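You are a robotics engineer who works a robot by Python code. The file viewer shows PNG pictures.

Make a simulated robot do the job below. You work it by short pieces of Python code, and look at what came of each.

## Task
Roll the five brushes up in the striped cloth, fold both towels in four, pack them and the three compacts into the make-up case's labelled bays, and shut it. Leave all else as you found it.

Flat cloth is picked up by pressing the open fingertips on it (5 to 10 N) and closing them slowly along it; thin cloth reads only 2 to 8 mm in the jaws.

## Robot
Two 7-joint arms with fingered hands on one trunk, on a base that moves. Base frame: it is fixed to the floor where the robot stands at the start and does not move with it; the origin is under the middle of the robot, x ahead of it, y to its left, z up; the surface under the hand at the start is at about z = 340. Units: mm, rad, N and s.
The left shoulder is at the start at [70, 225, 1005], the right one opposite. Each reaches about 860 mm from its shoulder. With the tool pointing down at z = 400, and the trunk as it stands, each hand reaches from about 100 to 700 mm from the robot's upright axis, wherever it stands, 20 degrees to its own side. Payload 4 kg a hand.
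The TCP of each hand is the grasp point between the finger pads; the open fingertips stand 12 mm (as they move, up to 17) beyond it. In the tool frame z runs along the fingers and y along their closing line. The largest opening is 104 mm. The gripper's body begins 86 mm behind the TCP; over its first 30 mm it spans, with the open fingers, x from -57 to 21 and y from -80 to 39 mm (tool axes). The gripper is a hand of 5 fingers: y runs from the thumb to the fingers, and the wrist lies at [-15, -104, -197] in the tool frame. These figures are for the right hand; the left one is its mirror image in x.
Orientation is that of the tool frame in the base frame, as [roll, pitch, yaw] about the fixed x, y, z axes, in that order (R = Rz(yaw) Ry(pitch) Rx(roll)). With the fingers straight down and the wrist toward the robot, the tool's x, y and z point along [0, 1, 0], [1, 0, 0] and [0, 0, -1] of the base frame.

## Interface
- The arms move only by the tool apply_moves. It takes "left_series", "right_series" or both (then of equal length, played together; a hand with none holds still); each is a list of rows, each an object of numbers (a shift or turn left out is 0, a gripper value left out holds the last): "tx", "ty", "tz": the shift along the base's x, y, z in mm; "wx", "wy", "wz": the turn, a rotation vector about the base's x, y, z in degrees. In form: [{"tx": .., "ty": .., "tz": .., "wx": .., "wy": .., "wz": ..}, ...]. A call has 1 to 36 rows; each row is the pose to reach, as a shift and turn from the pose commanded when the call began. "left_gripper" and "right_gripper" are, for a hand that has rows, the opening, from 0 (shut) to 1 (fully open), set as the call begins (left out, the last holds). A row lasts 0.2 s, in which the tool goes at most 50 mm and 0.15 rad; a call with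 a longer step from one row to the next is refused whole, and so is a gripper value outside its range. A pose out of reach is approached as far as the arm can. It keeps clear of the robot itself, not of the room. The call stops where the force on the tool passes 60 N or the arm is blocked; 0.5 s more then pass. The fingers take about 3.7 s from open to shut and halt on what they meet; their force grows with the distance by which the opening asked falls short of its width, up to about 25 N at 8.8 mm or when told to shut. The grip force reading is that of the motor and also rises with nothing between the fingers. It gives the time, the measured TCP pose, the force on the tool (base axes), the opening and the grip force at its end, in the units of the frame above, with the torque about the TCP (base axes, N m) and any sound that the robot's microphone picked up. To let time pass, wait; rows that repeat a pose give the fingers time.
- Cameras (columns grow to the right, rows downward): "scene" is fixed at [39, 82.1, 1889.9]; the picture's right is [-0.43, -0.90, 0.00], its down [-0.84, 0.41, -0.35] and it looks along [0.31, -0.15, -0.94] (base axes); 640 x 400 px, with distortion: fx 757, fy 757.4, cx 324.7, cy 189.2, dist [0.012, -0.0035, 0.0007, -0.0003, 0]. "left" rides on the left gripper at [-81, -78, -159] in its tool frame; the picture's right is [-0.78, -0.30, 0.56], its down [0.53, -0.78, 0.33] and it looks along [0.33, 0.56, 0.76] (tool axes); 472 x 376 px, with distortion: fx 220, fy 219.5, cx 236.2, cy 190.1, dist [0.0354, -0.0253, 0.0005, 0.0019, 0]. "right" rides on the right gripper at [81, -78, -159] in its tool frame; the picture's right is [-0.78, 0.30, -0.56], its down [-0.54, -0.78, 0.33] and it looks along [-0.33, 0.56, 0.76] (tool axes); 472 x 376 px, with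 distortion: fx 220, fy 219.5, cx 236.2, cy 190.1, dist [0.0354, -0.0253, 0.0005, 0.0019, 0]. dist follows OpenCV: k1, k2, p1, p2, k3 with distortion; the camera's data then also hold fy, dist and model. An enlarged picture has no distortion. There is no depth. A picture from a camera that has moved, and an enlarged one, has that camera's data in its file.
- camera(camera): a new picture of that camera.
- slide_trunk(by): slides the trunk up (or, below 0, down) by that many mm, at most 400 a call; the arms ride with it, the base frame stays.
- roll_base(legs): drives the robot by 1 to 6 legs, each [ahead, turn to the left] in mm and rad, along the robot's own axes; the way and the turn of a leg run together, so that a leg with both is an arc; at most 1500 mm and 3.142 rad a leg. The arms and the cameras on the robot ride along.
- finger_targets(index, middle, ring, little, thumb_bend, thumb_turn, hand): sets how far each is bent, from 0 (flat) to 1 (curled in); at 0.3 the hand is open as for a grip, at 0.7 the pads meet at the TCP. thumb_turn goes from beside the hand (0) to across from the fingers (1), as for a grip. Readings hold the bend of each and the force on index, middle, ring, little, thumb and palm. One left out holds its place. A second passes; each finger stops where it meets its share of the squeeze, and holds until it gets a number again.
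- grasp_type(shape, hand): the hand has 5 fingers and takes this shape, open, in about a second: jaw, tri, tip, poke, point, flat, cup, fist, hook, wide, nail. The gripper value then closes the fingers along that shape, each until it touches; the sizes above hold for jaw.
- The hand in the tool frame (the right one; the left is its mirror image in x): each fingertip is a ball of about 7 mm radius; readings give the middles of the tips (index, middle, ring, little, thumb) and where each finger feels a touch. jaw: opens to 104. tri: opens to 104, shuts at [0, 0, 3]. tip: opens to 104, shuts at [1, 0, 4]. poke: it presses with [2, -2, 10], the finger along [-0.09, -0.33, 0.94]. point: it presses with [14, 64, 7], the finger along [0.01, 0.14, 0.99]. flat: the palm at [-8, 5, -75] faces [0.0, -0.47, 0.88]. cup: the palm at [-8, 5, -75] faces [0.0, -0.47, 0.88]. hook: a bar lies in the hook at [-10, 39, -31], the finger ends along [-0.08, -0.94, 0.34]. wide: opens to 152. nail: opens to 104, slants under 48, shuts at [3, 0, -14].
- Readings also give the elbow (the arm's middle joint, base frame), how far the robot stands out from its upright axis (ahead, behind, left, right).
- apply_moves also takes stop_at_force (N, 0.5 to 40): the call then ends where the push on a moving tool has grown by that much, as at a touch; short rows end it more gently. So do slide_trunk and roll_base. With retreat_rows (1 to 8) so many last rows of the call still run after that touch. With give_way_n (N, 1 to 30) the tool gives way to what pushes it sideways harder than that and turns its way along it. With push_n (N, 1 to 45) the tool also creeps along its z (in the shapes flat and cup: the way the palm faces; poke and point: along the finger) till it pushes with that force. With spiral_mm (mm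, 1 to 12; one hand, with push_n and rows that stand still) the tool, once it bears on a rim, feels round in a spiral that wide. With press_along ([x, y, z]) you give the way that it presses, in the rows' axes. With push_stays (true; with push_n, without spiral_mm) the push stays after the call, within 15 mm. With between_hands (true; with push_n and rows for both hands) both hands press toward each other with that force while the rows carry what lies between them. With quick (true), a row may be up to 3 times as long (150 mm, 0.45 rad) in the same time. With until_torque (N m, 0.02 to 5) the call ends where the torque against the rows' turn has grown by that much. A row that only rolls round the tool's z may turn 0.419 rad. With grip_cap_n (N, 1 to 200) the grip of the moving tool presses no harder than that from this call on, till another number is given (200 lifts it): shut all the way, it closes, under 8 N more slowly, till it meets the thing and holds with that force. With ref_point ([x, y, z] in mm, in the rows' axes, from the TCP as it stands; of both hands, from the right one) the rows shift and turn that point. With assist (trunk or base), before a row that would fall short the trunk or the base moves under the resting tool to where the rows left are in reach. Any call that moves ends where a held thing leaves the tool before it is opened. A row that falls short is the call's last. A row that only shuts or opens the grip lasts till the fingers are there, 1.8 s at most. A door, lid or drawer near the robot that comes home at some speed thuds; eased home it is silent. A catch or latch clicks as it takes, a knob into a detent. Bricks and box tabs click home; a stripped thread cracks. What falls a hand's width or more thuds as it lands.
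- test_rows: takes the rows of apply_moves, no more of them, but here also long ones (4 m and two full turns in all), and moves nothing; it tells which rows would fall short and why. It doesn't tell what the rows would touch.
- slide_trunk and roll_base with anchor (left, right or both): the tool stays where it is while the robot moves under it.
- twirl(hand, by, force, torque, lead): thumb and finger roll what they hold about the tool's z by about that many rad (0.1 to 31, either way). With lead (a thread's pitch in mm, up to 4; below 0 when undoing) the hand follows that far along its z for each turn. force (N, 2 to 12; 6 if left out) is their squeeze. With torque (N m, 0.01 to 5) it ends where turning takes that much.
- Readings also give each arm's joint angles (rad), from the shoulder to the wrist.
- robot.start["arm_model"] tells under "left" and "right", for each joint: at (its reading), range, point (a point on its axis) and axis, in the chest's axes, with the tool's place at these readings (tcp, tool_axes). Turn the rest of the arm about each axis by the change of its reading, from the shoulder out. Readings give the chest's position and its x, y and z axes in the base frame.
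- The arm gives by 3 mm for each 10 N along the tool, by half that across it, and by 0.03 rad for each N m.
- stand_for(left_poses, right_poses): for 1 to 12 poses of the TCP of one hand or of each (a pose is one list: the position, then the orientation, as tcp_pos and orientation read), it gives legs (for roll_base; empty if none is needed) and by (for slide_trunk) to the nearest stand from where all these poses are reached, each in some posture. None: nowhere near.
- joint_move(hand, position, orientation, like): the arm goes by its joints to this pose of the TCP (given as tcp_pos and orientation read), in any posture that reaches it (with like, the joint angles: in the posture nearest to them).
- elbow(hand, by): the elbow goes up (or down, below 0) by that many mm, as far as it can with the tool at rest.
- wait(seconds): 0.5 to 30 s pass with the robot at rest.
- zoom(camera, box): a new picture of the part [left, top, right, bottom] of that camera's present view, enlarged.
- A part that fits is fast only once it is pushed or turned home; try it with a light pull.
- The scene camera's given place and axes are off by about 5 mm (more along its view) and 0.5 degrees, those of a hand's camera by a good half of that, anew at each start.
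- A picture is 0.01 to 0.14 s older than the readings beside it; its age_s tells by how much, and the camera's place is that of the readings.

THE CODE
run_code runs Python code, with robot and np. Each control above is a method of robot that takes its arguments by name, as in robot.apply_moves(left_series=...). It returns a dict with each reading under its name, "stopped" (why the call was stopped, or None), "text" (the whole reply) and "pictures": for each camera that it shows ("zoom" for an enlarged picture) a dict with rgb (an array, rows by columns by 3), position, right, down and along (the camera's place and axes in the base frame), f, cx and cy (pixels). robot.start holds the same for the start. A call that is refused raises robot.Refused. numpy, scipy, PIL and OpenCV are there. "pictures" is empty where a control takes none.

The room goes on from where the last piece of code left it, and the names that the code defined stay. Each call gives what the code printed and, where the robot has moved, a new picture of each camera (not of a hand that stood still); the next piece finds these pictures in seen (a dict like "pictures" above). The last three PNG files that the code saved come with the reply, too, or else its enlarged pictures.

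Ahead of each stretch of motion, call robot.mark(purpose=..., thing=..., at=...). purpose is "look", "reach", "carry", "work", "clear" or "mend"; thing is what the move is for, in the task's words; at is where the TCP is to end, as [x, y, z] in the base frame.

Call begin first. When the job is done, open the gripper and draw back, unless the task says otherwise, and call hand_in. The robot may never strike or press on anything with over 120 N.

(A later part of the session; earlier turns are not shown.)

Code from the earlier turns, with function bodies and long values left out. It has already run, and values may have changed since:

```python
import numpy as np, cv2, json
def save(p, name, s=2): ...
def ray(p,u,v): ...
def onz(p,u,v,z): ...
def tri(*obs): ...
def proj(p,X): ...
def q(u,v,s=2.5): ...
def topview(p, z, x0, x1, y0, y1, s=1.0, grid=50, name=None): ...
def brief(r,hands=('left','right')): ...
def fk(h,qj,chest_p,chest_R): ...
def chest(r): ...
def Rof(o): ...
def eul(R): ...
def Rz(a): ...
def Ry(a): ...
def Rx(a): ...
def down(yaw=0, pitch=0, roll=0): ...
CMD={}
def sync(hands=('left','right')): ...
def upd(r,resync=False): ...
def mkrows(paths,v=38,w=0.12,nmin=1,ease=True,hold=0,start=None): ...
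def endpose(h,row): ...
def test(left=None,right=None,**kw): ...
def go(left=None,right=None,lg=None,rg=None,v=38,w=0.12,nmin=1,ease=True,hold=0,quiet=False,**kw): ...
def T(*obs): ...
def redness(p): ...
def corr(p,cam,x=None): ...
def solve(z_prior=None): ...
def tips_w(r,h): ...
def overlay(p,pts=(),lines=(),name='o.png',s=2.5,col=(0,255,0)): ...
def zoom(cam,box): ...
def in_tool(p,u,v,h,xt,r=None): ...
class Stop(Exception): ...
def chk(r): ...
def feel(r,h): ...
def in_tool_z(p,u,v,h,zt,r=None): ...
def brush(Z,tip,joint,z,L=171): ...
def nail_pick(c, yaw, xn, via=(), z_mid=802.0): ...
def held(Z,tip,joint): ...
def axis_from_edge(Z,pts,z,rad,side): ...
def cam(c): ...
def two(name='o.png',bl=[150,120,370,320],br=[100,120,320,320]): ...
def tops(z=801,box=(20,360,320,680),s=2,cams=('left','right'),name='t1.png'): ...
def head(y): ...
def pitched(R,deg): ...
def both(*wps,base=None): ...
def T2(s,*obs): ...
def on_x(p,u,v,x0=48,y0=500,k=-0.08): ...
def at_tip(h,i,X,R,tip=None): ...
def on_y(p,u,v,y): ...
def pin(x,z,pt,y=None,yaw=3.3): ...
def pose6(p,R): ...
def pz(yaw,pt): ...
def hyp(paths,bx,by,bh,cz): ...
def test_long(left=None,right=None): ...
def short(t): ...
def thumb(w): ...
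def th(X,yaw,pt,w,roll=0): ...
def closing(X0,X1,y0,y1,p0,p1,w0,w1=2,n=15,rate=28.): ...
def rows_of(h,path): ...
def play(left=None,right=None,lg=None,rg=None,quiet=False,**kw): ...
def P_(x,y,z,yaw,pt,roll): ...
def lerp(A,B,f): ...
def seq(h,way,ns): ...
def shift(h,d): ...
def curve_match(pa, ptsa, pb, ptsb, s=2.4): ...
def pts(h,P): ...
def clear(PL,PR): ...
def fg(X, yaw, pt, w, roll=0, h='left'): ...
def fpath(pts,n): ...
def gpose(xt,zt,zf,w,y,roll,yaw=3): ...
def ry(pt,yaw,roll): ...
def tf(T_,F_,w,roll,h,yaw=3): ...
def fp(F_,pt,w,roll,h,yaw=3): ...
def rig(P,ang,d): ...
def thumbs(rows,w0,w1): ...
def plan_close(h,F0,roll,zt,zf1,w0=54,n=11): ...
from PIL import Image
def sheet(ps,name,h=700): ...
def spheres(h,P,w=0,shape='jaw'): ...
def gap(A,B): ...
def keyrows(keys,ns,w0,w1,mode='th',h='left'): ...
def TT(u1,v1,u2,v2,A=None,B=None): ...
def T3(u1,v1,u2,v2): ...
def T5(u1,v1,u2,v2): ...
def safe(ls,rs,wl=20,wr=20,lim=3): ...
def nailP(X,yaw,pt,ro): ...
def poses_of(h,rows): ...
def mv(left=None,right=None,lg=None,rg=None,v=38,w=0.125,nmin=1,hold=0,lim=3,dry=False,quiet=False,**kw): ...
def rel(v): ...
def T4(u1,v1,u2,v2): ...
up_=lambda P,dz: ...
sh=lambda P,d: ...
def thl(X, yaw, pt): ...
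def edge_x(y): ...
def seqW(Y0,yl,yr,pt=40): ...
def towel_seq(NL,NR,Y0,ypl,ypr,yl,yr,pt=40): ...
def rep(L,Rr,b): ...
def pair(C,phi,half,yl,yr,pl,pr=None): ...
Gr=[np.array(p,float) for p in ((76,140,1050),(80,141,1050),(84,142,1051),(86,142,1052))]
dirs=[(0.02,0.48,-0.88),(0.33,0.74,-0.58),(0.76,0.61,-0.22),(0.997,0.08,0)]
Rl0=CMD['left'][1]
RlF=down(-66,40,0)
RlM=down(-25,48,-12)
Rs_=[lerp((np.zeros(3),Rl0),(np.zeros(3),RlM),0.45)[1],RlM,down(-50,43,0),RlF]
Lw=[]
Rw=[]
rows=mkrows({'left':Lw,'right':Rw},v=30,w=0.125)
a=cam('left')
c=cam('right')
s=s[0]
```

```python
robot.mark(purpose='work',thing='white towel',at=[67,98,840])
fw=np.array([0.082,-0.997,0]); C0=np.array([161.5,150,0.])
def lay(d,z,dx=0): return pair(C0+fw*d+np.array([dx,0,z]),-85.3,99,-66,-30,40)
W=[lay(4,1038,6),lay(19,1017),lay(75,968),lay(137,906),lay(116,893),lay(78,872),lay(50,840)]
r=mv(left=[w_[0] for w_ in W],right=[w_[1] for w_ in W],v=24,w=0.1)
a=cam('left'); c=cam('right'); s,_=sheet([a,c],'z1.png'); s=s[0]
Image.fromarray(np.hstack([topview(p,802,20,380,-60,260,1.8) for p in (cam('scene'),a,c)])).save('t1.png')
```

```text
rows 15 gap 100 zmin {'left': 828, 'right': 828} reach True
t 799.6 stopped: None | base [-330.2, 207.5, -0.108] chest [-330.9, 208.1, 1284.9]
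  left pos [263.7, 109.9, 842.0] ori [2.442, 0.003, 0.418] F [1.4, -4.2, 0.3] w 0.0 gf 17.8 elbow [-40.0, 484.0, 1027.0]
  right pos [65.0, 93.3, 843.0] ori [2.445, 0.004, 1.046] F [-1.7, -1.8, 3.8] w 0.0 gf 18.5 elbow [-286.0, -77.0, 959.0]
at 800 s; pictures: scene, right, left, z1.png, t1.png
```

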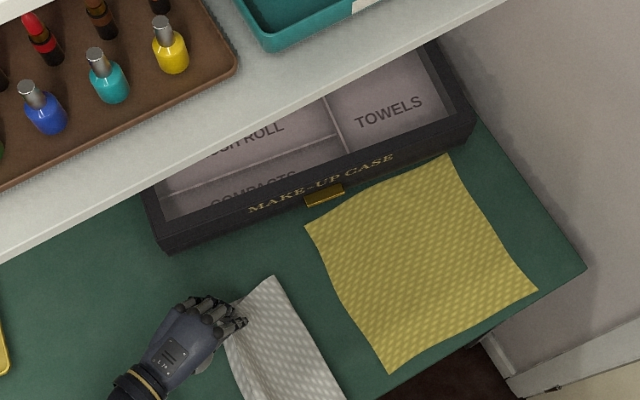

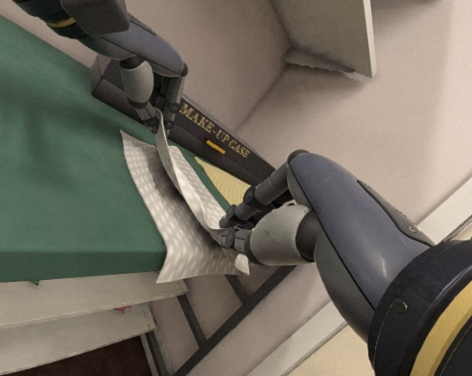

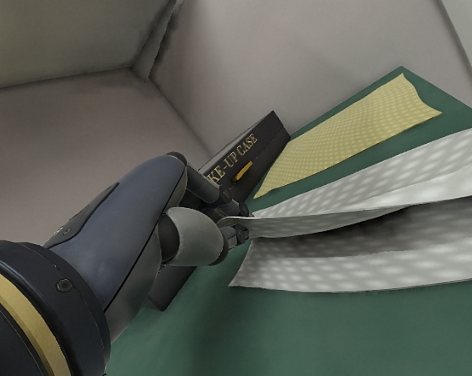

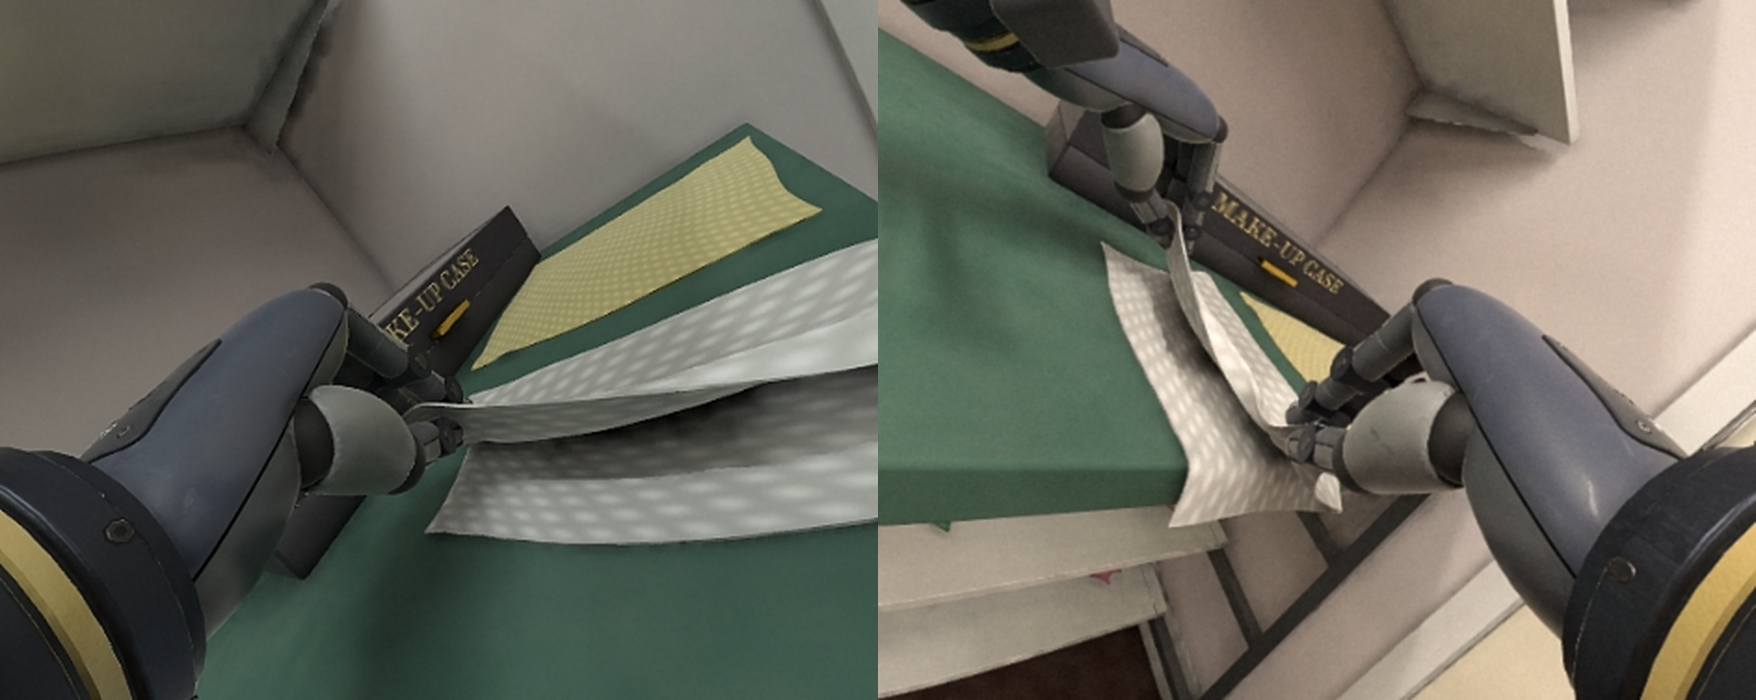

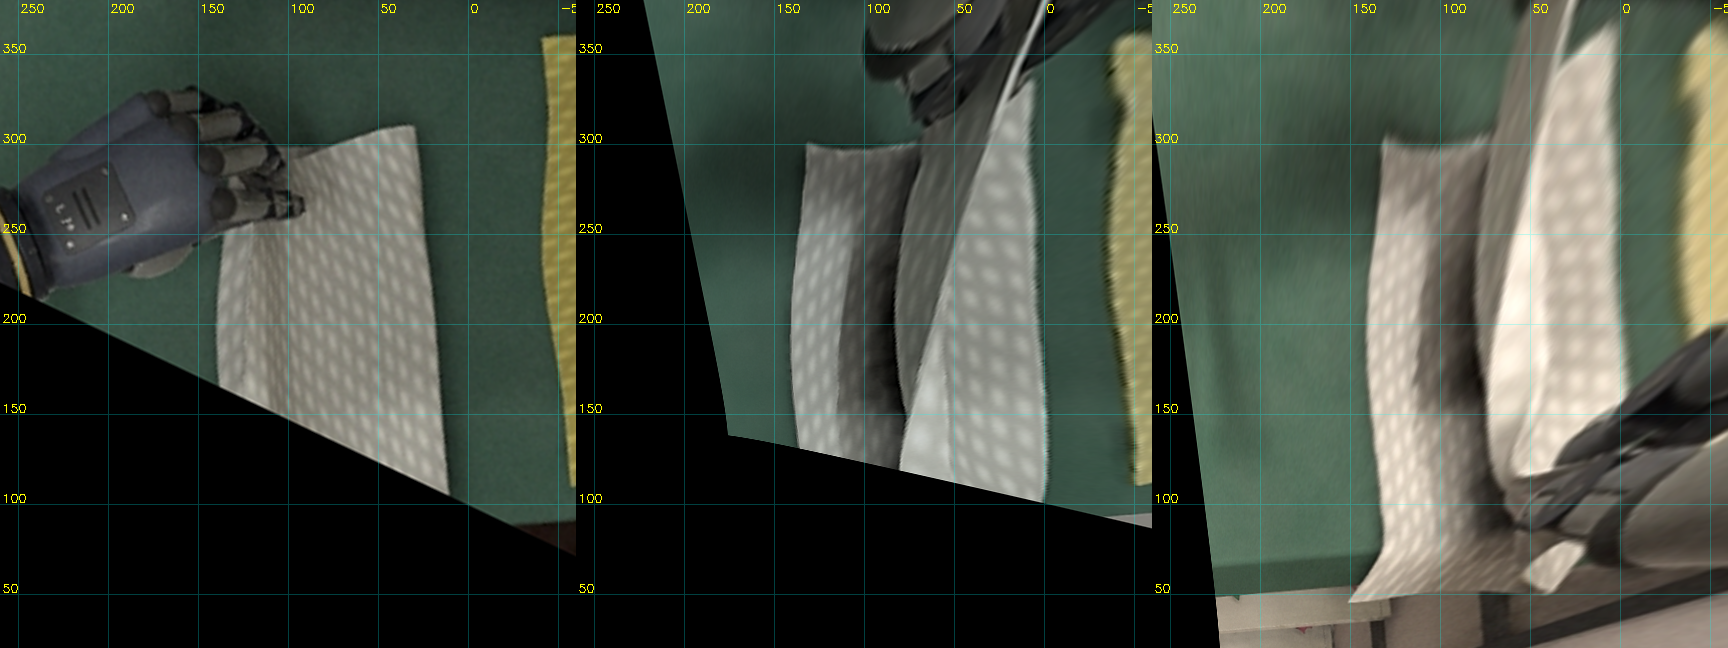

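```python
robot.mark(purpose='work',thing='white towel',at=[71,110,818])
r=mv(left=[thl((270,112,828),-68,38),thl((275,113,816.5),-70,34)],right=[thl((69,103,828),-31,38),thl((72,110,815.5),-33,34)],v=9,w=0.08,quiet=True)
print(r['left_contact_force'],r['right_contact_force'],tips_w(r,'left')[4].round(1),tips_w(r,'right')[4].round(1))
a=cam('left'); c=cam('right'); s,_=sheet([a,c],'z1.png'); s=s[0]
Image.fromarray(np.hstack([topview(p,804,20,380,-60,260,1.8) for p in (cam('scene'),a,c)])).save('t1.png')
```

```text
rows 5 gap 100 zmin {'left': 805, 'right': 804} reach True
[0.2, -4.6, -0.7] [-1.2, -0.7, 4.5] [274.5 114.4 817.3] [ 67.5 112.2 811.2]
at 801 s; pictures: scene, right, left, z1.png, t1.png
```

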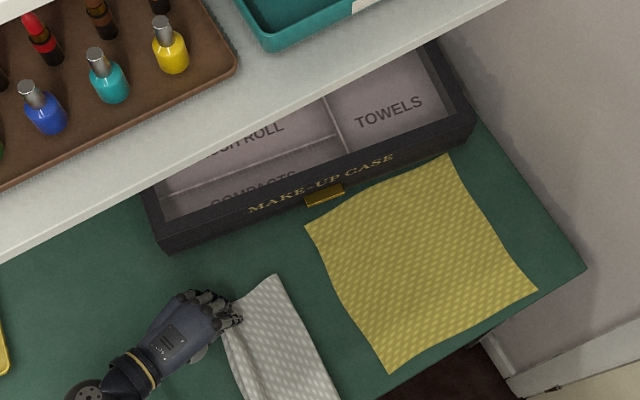

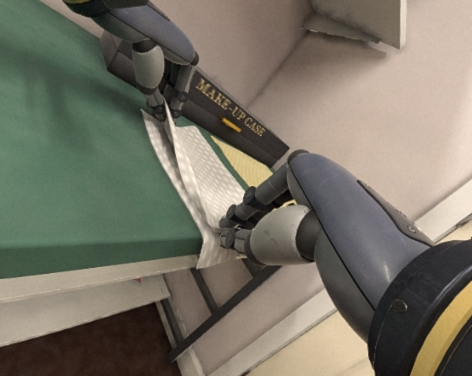

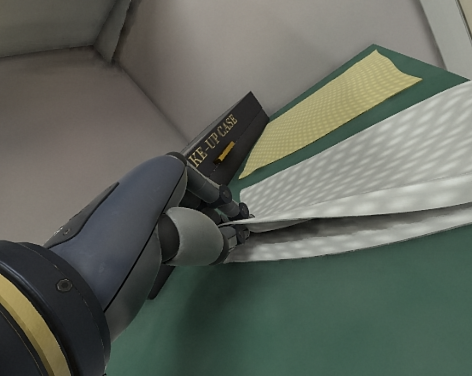

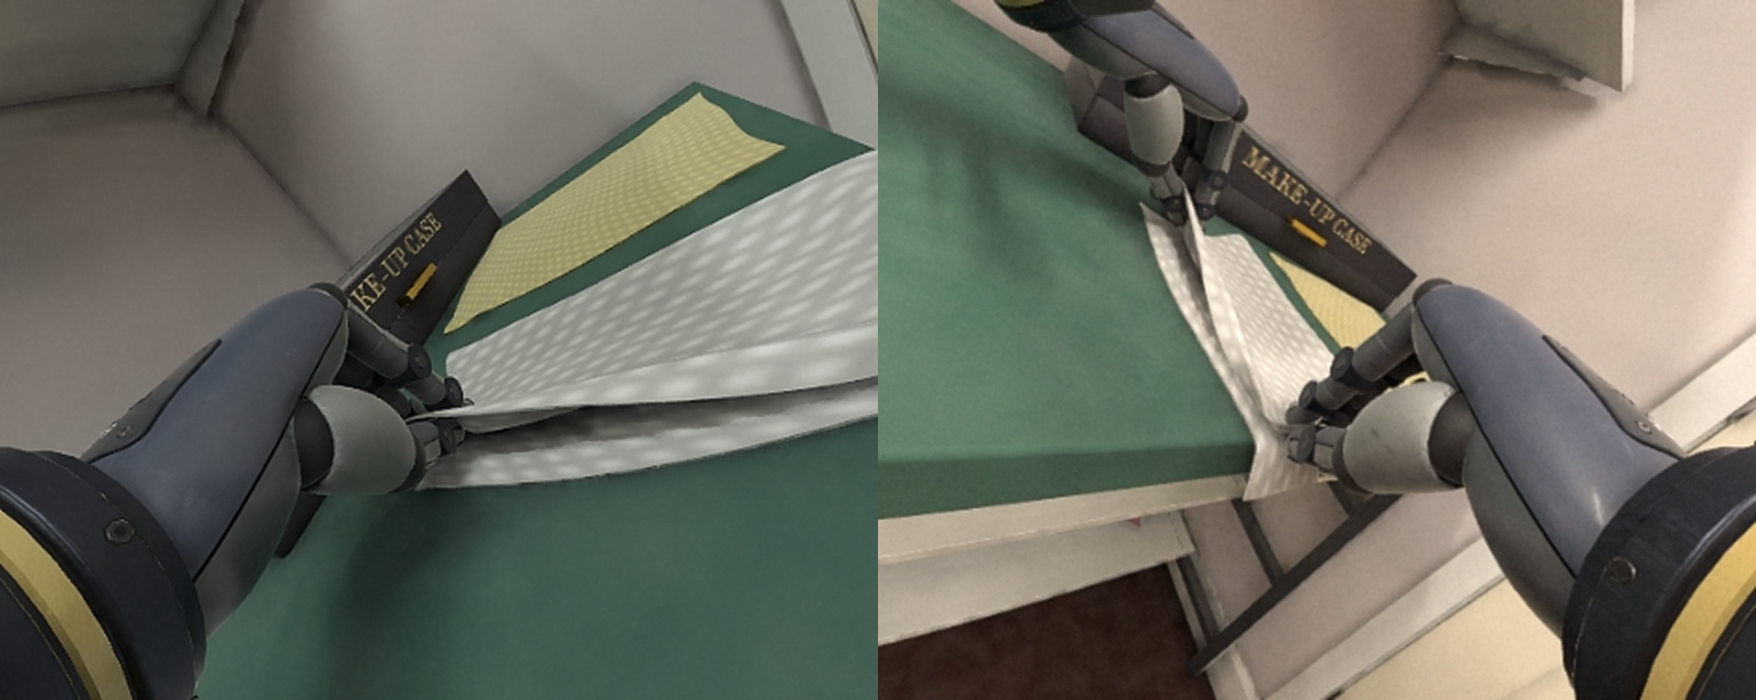

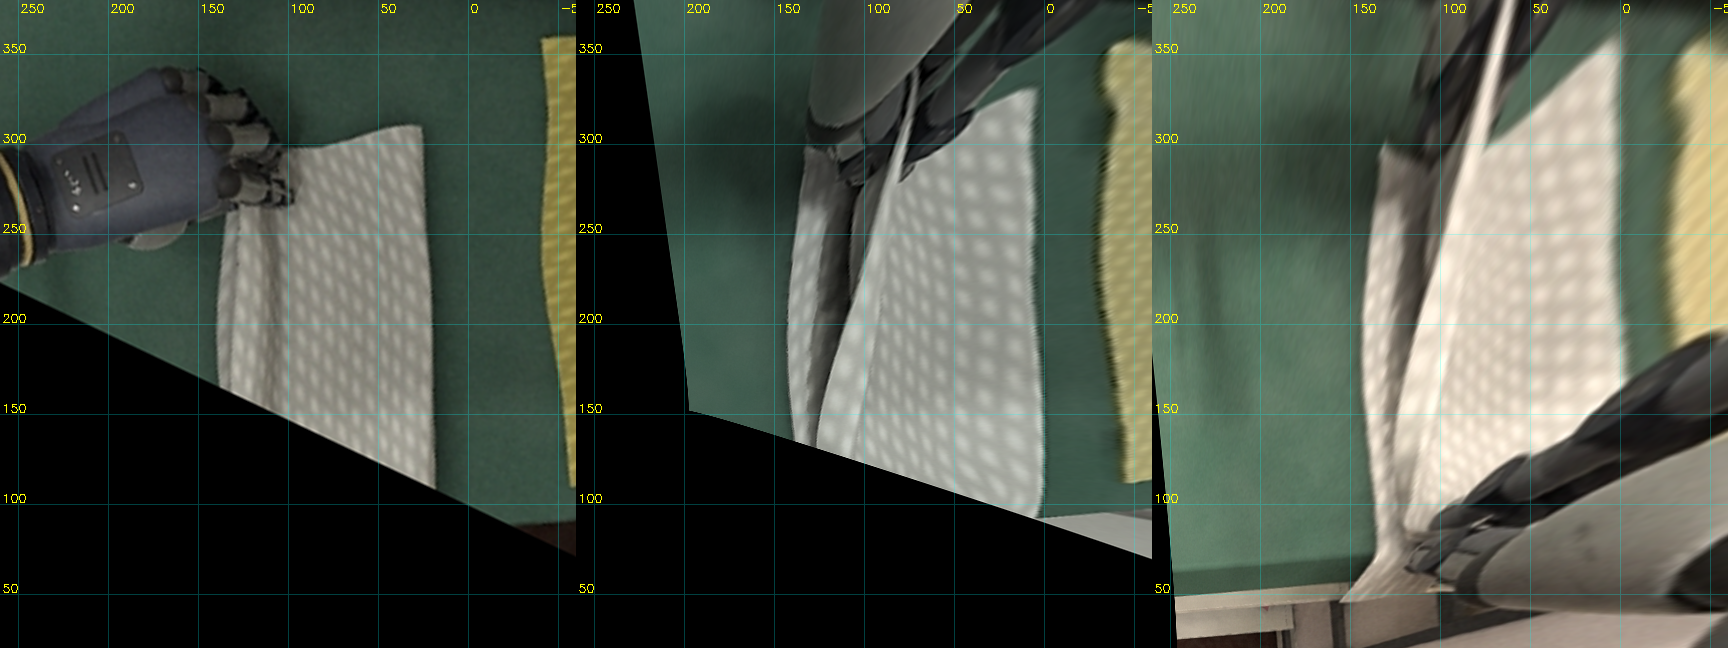

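```python
robot.mark(purpose='clear',thing='white towel',at=[30,150,835])
tl=CMD['left'][0]+CMD['left'][1]@thumb(0); tr=CMD['right'][0]+CMD['right'][1]@thumb(0); print(tl,tr)
L,_=keyrows([(tl,-70,34,0),(tl+[0,3,0],-70,32,0),(tl+[-4,28,1],-70,30,0),(tl+[-18,70,14],-70,28,0),(tl+[-45,115,55],-70,25,0)],[3,2,2,3],0,20,'th','left')
Rr,_=keyrows([(tr,-33,34,0),(tr+[1,8,0],-33,34,0),(tr+[-14,24,0],-30,34,0),(tr+[-38,34,2],-22,38,0),(tr+[-52,20,4],-10,44,0)],[3,2,2,3],0,20,'th','right')
print(safe(L,Rr)); print(robot.test_rows(left_series=rows_of('left',L),right_series=rows_of('right',Rr))['text'].split('\n')[0])
r=play(left=L,right=Rr,lg=20/104,rg=20/104)
a=cam('left'); c=cam('right'); s,_=sheet([a,c],'z1.png'); s=s[0]
Image.fromarray(np.hstack([topview(p,804,20,380,-60,260,1.8) for p in (cam('scene'),a,c)])).save('t1.png')
```

```text
[272.8 119.1 812.1] [ 66.6 113.5 811.1]
90
every row is in reach
t 803.5 stopped: None | base [-330.2, 207.5, -0.108] chest [-331.0, 208.0, 1284.5]
  left pos [232.2, 220.7, 877.5] ori [2.705, 0.002, 0.352] F [1.4, -3.9, 0.1] w 20.7 gf 0.1 elbow [-12.0, 606.0, 1124.0]
  right pos [24.5, 131.5, 829.9] ori [2.377, 0.001, 1.395] F [1.4, -0.4, 1.9] w 18.7 gf 0.0 elbow [-296.0, -128.0, 971.0]
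at 803 s; pictures: scene, right, left, z1.png, t1.png
```

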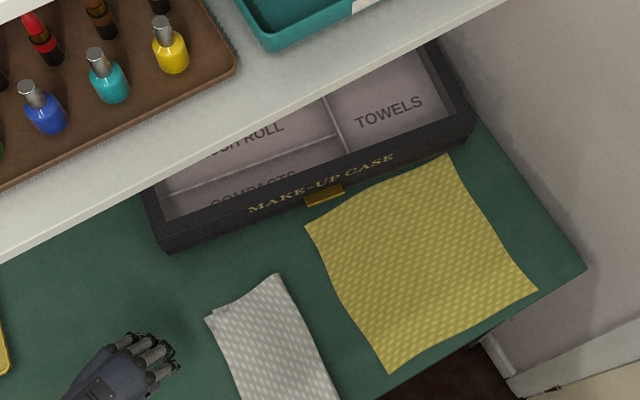

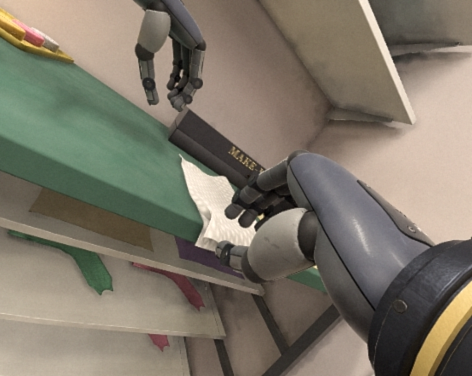

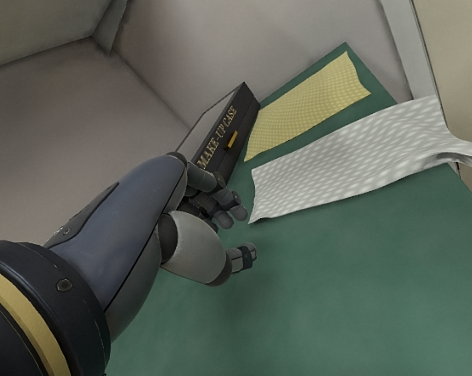

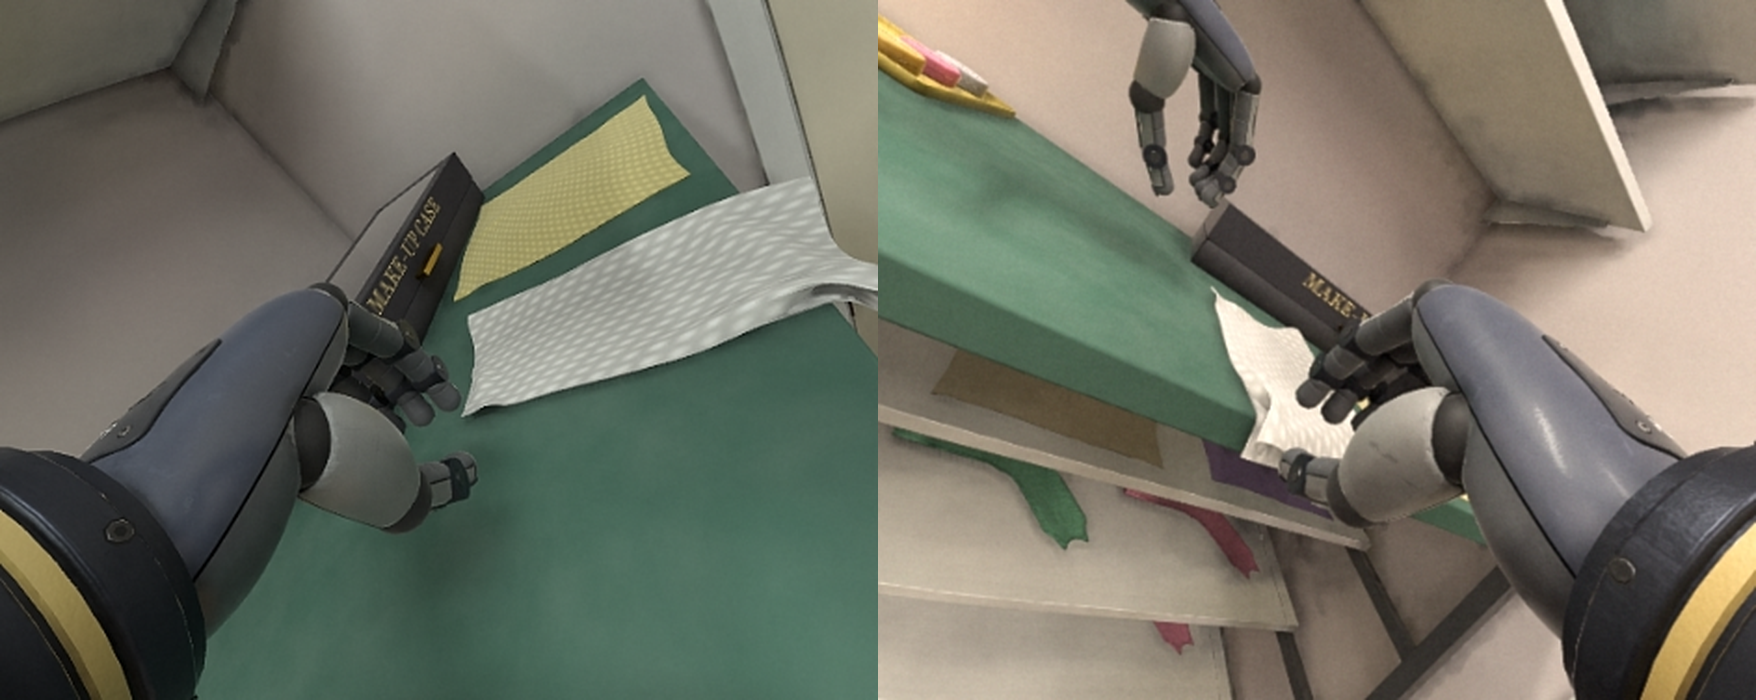

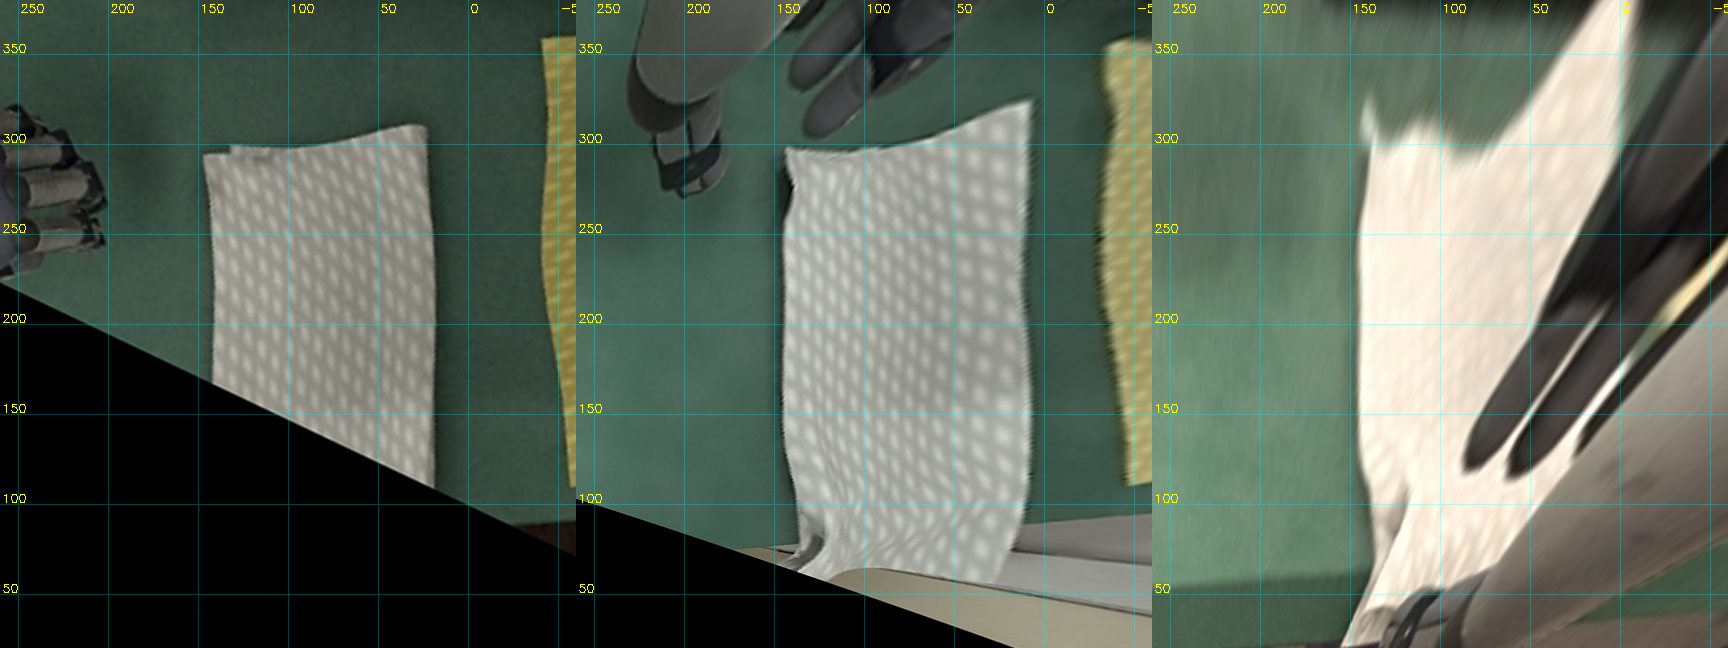

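```python
a=zoom('left',[372,80,472,180]); c=zoom('right',[170,180,280,280]); s,_=sheet([a,c],'z1.png'); s=s[0]
```

```text
at 803 s; pictures: z1.png
```

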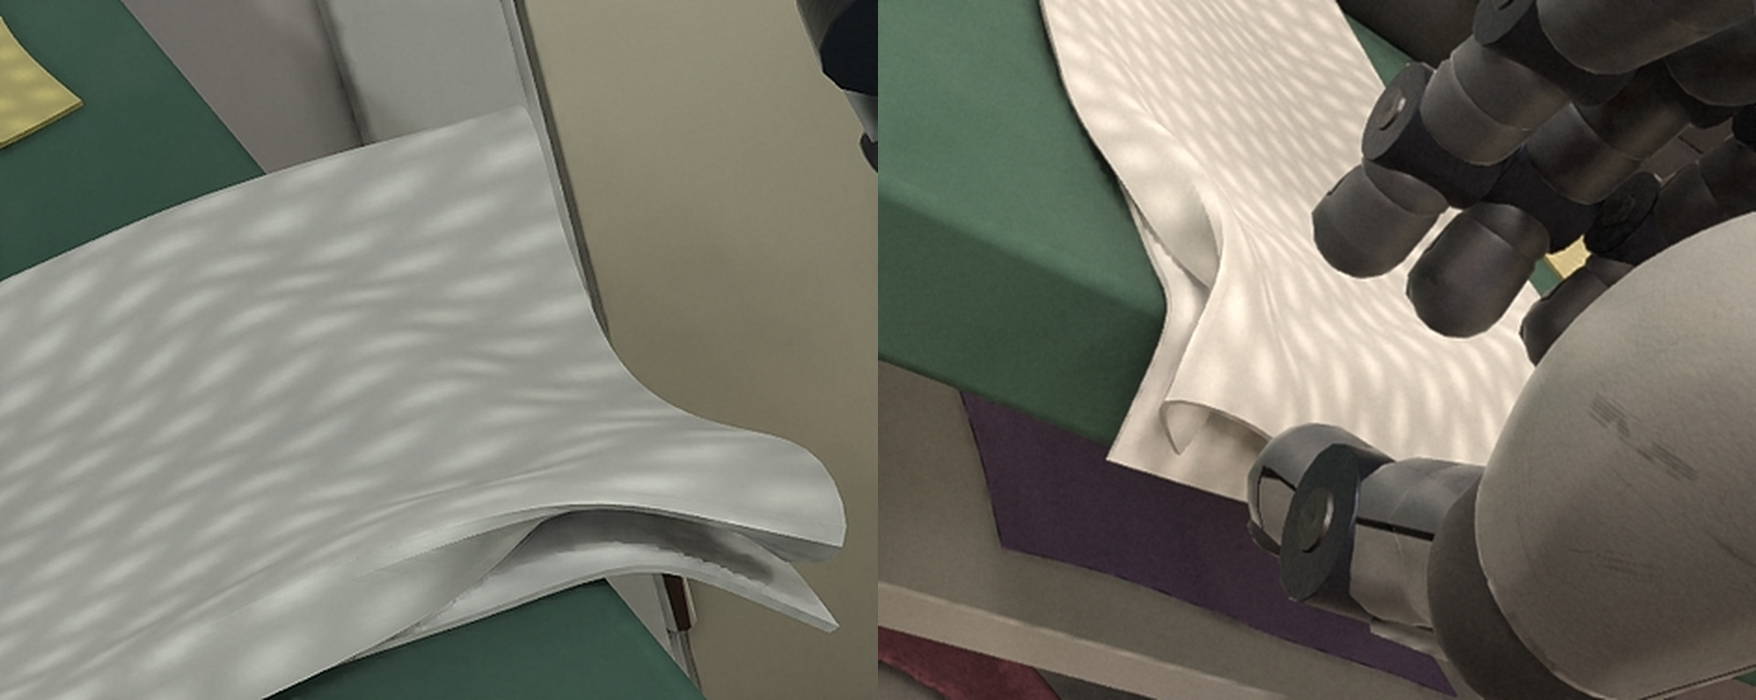

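```python
print(T4(836,628,1108,459), T4(845,535,1165,408))
for uv,ys in (((525,105),(15,25,35)),((600,320),(65,80,95)),((680,410),(90,100,110))):
    o,d=ray(a,*q(*uv,s)); print([(o+d*(y-o[1])/d[1]).round(0).tolist() for y in ys])
for uv in ((1180,480),(1245,498)):
    o,d=ray(c,*q(uv[0]-878,uv[1],s)); print([(o+d*(x-o[0])/d[0]).round(0).tolist() for x in (50,56,62)])
```

```text
(array([ 58. , 133.1, 781.5]), [0.6, 0.6]) (array([ 55.4, 131.8, 794.6]), [0.1, 0.1])
[[53.0, 15.0, 796.0], [55.0, 25.0, 802.0], [57.0, 35.0, 808.0]]
[[60.0, 65.0, 786.0], [62.0, 80.0, 798.0], [65.0, 95.0, 810.0]]
[[58.0, 90.0, 785.0], [60.0, 100.0, 794.0], [62.0, 110.0, 803.0]]
[[50.0, 126.0, 788.0], [56.0, 122.0, 785.0], [62.0, 118.0, 781.0]]
[[50.0, 115.0, 789.0], [56.0, 111.0, 786.0], [62.0, 106.0, 783.0]]
at 803 s; pictures: none, as the robot has not moved
```

```python
robot.mark(purpose='reach',thing='white towel',at=[72,87,816])
tr=CMD['right'][0]+CMD['right'][1]@thumb(20)
Rr,wr=keyrows([(tr,-10,44,0),((22,102,788),-2,48,0),((42,88,769),4,50,0),((65,87,769),5,50,0)],[3,3,2],20,50,'th','right')
print([(P[0]+P[1]@np.array([0,u/2+7.3,4]))[[0,2]].round(0).tolist() for P,u in zip(Rr,wr)])
r=play(right=Rr,rg=50/104,quiet=True)
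Rr,wr=keyrows([((65,87,769),5,50,0),((67,87,783),5,50,0),((69,87,799),5,50,0),((71,87,808),5,48,0),((71,87,809),5,48,0)],[2,4,3,2],50,0,'th','right')
print([(P[0]+P[1]@np.array([0,u/2+7.3,4]))[[0,2]].round(0).tolist() for P,u in zip(Rr,wr)])
r=play(right=Rr,rg=0,grip_cap_n=18)
print(tips_w(r,'right').round(1),r['right_bend'])
a=zoom('left',[340,70,472,200]); c=zoom('right',[150,160,310,300]); s,_=sheet([a,c],'z1.png'); s=s[0]
```

```text
[[46.0, 834.0], [52.0, 830.0], [57.0, 826.0], [67.0, 824.0], [77.0, 823.0], [85.0, 818.0], [96.0, 818.0], [107.0, 818.0]]
[[105.0, 821.0], [102.0, 824.0], [99.0, 823.0], [96.0, 823.0], [93.0, 823.0], [90.0, 822.0], [87.0, 821.0], [84.0, 820.0], [82.0, 819.0], [82.0, 819.0], [82.0, 820.0]]
t 808.1 stopped: None | base [-330.2, 207.5, -0.108] chest [-331.0, 208.1, 1284.6]
  right pos [73.5, 87.1, 817.3] ori [2.304, 0.003, 1.654] F [-0.7, -0.5, -0.2] w 0.0 gf 18.0 elbow [-259.0, -200.0, 1006.0]
[[ 78.1  94.3 816.4]
 [ 79.   76.7 815.1]
 [ 75.7  59.1 817. ]
 [ 70.   43.2 827. ]
 [ 70.   88.1 807.3]] [0.69, 0.71, 0.72, 0.72, 0.7, 1.0]
at 808 s; pictures: scene, right, z1.png
```

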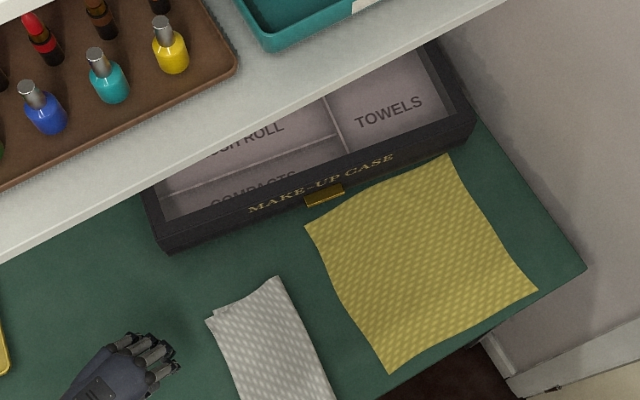

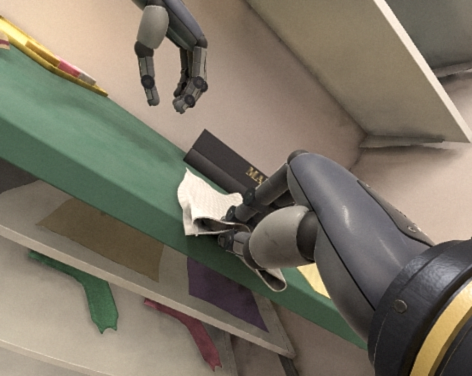

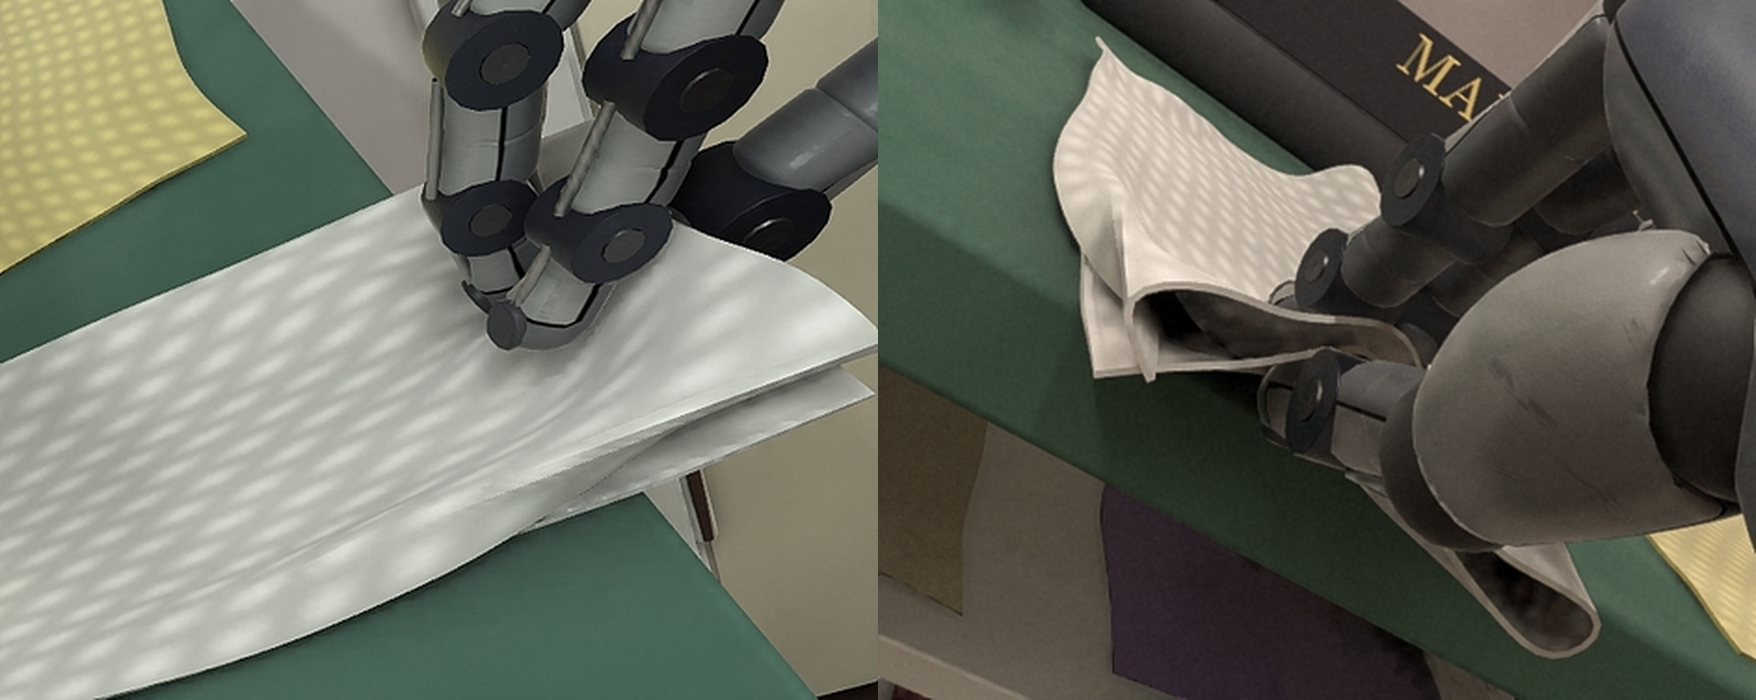

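```python
robot.mark(purpose='work',thing='white towel',at=[250,88,866])
Rw=[thl((92,87,850),5,46),thl((133,87,887),5,36),thl((185,88,901),5,22),thl((226,88,886),5,8),thl((252,88,862),5,-4)]
Lw=[P_(220,232,882,-68,25,0),P_(200,248,888,-65,25,0),P_(180,262,893,-62,25,0),P_(165,272,896,-60,25,0),P_(158,276,897,-58,25,0)]
r=mv(left=Lw,right=Rw,v=24,w=0.11)
a=zoom('left',[220,60,440,280]); c=zoom('right',[120,140,340,376]); s,_=sheet([a,c],'z1.png'); s=s[0]
```

```text
rows 12 gap 93 zmin {'left': 862, 'right': 815} reach True
t 811.0 stopped: None | base [-330.2, 207.5, -0.108] chest [-331.0, 208.2, 1284.7]
  left pos [158.2, 276.3, 897.2] ori [2.702, 0.0, 0.558] F [0.0, -3.4, 0.1] w 20.7 gf 0.1 elbow [-22.0, 666.0, 1215.0]
  right pos [251.3, 88.7, 865.2] ori [-3.067, -0.004, 1.658] F [-0.6, -2.1, 0.1] w 0.0 gf 18.4 elbow [-60.0, -151.0, 1080.0]
at 811 s; pictures: scene, right, left, z1.png
```

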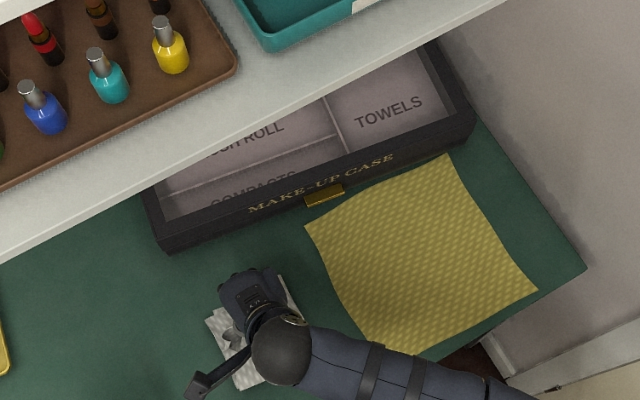

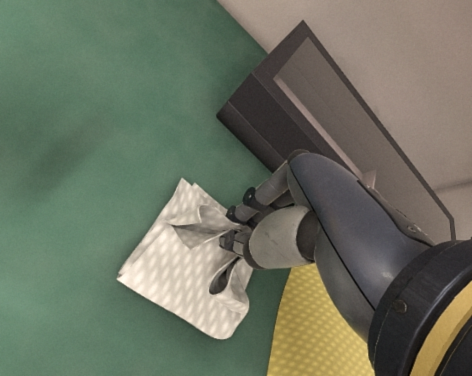

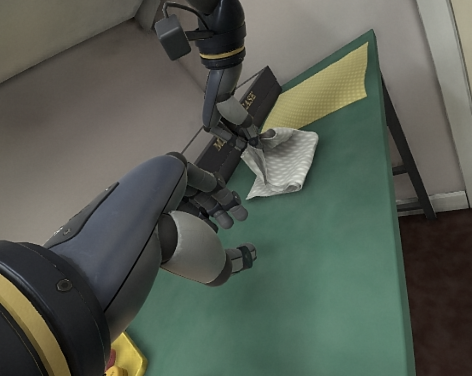

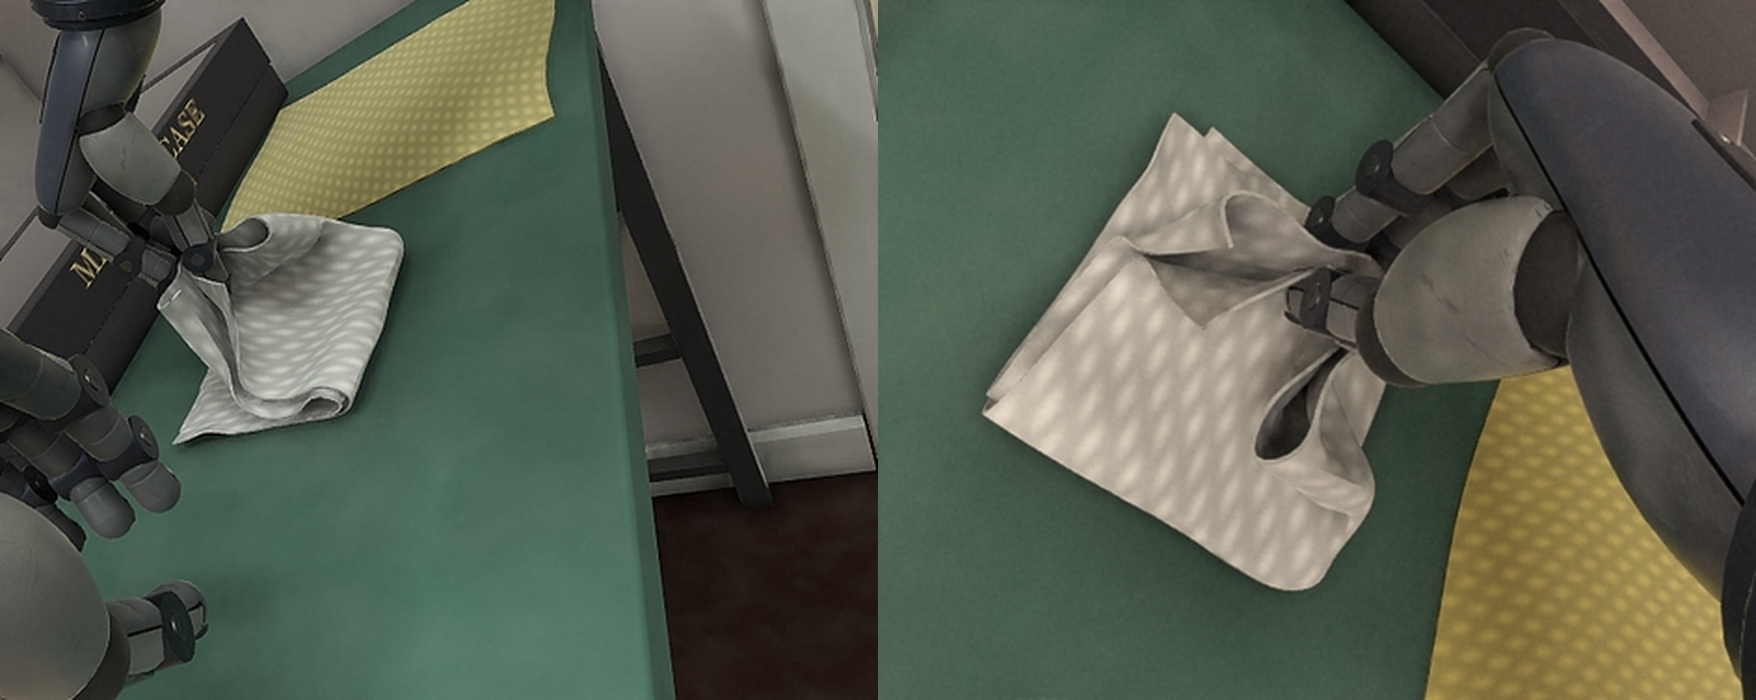

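```python
robot.mark(purpose='work',thing='white towel',at=[280,88,828])
r=mv(right=[thl((272,88,846),5,-18),thl((280,88,826),5,-28)],v=12,w=0.09)
a=zoom('left',[200,80,350,230]); c=zoom('right',[120,140,340,376]); s,_=sheet([a,c],'z1.png'); s=s[0]
Image.fromarray(np.hstack([topview(p,808,130,380,-20,200,2.6) for p in (cam('left'),cam('right'))])).save('t1.png')
```

```text
rows 7 gap 95 zmin {'right': 814} reach True
t 812.9 stopped: None | base [-330.2, 207.5, -0.108] chest [-330.9, 208.2, 1284.7]
  right pos [281.5, 88.2, 829.1] ori [-2.651, 0.002, 1.661] F [0.3, -1.1, 1.1] w 0.0 gf 17.7 elbow [3.0, -39.0, 1124.0]
at 813 s; pictures: scene, right, z1.png, t1.png
```

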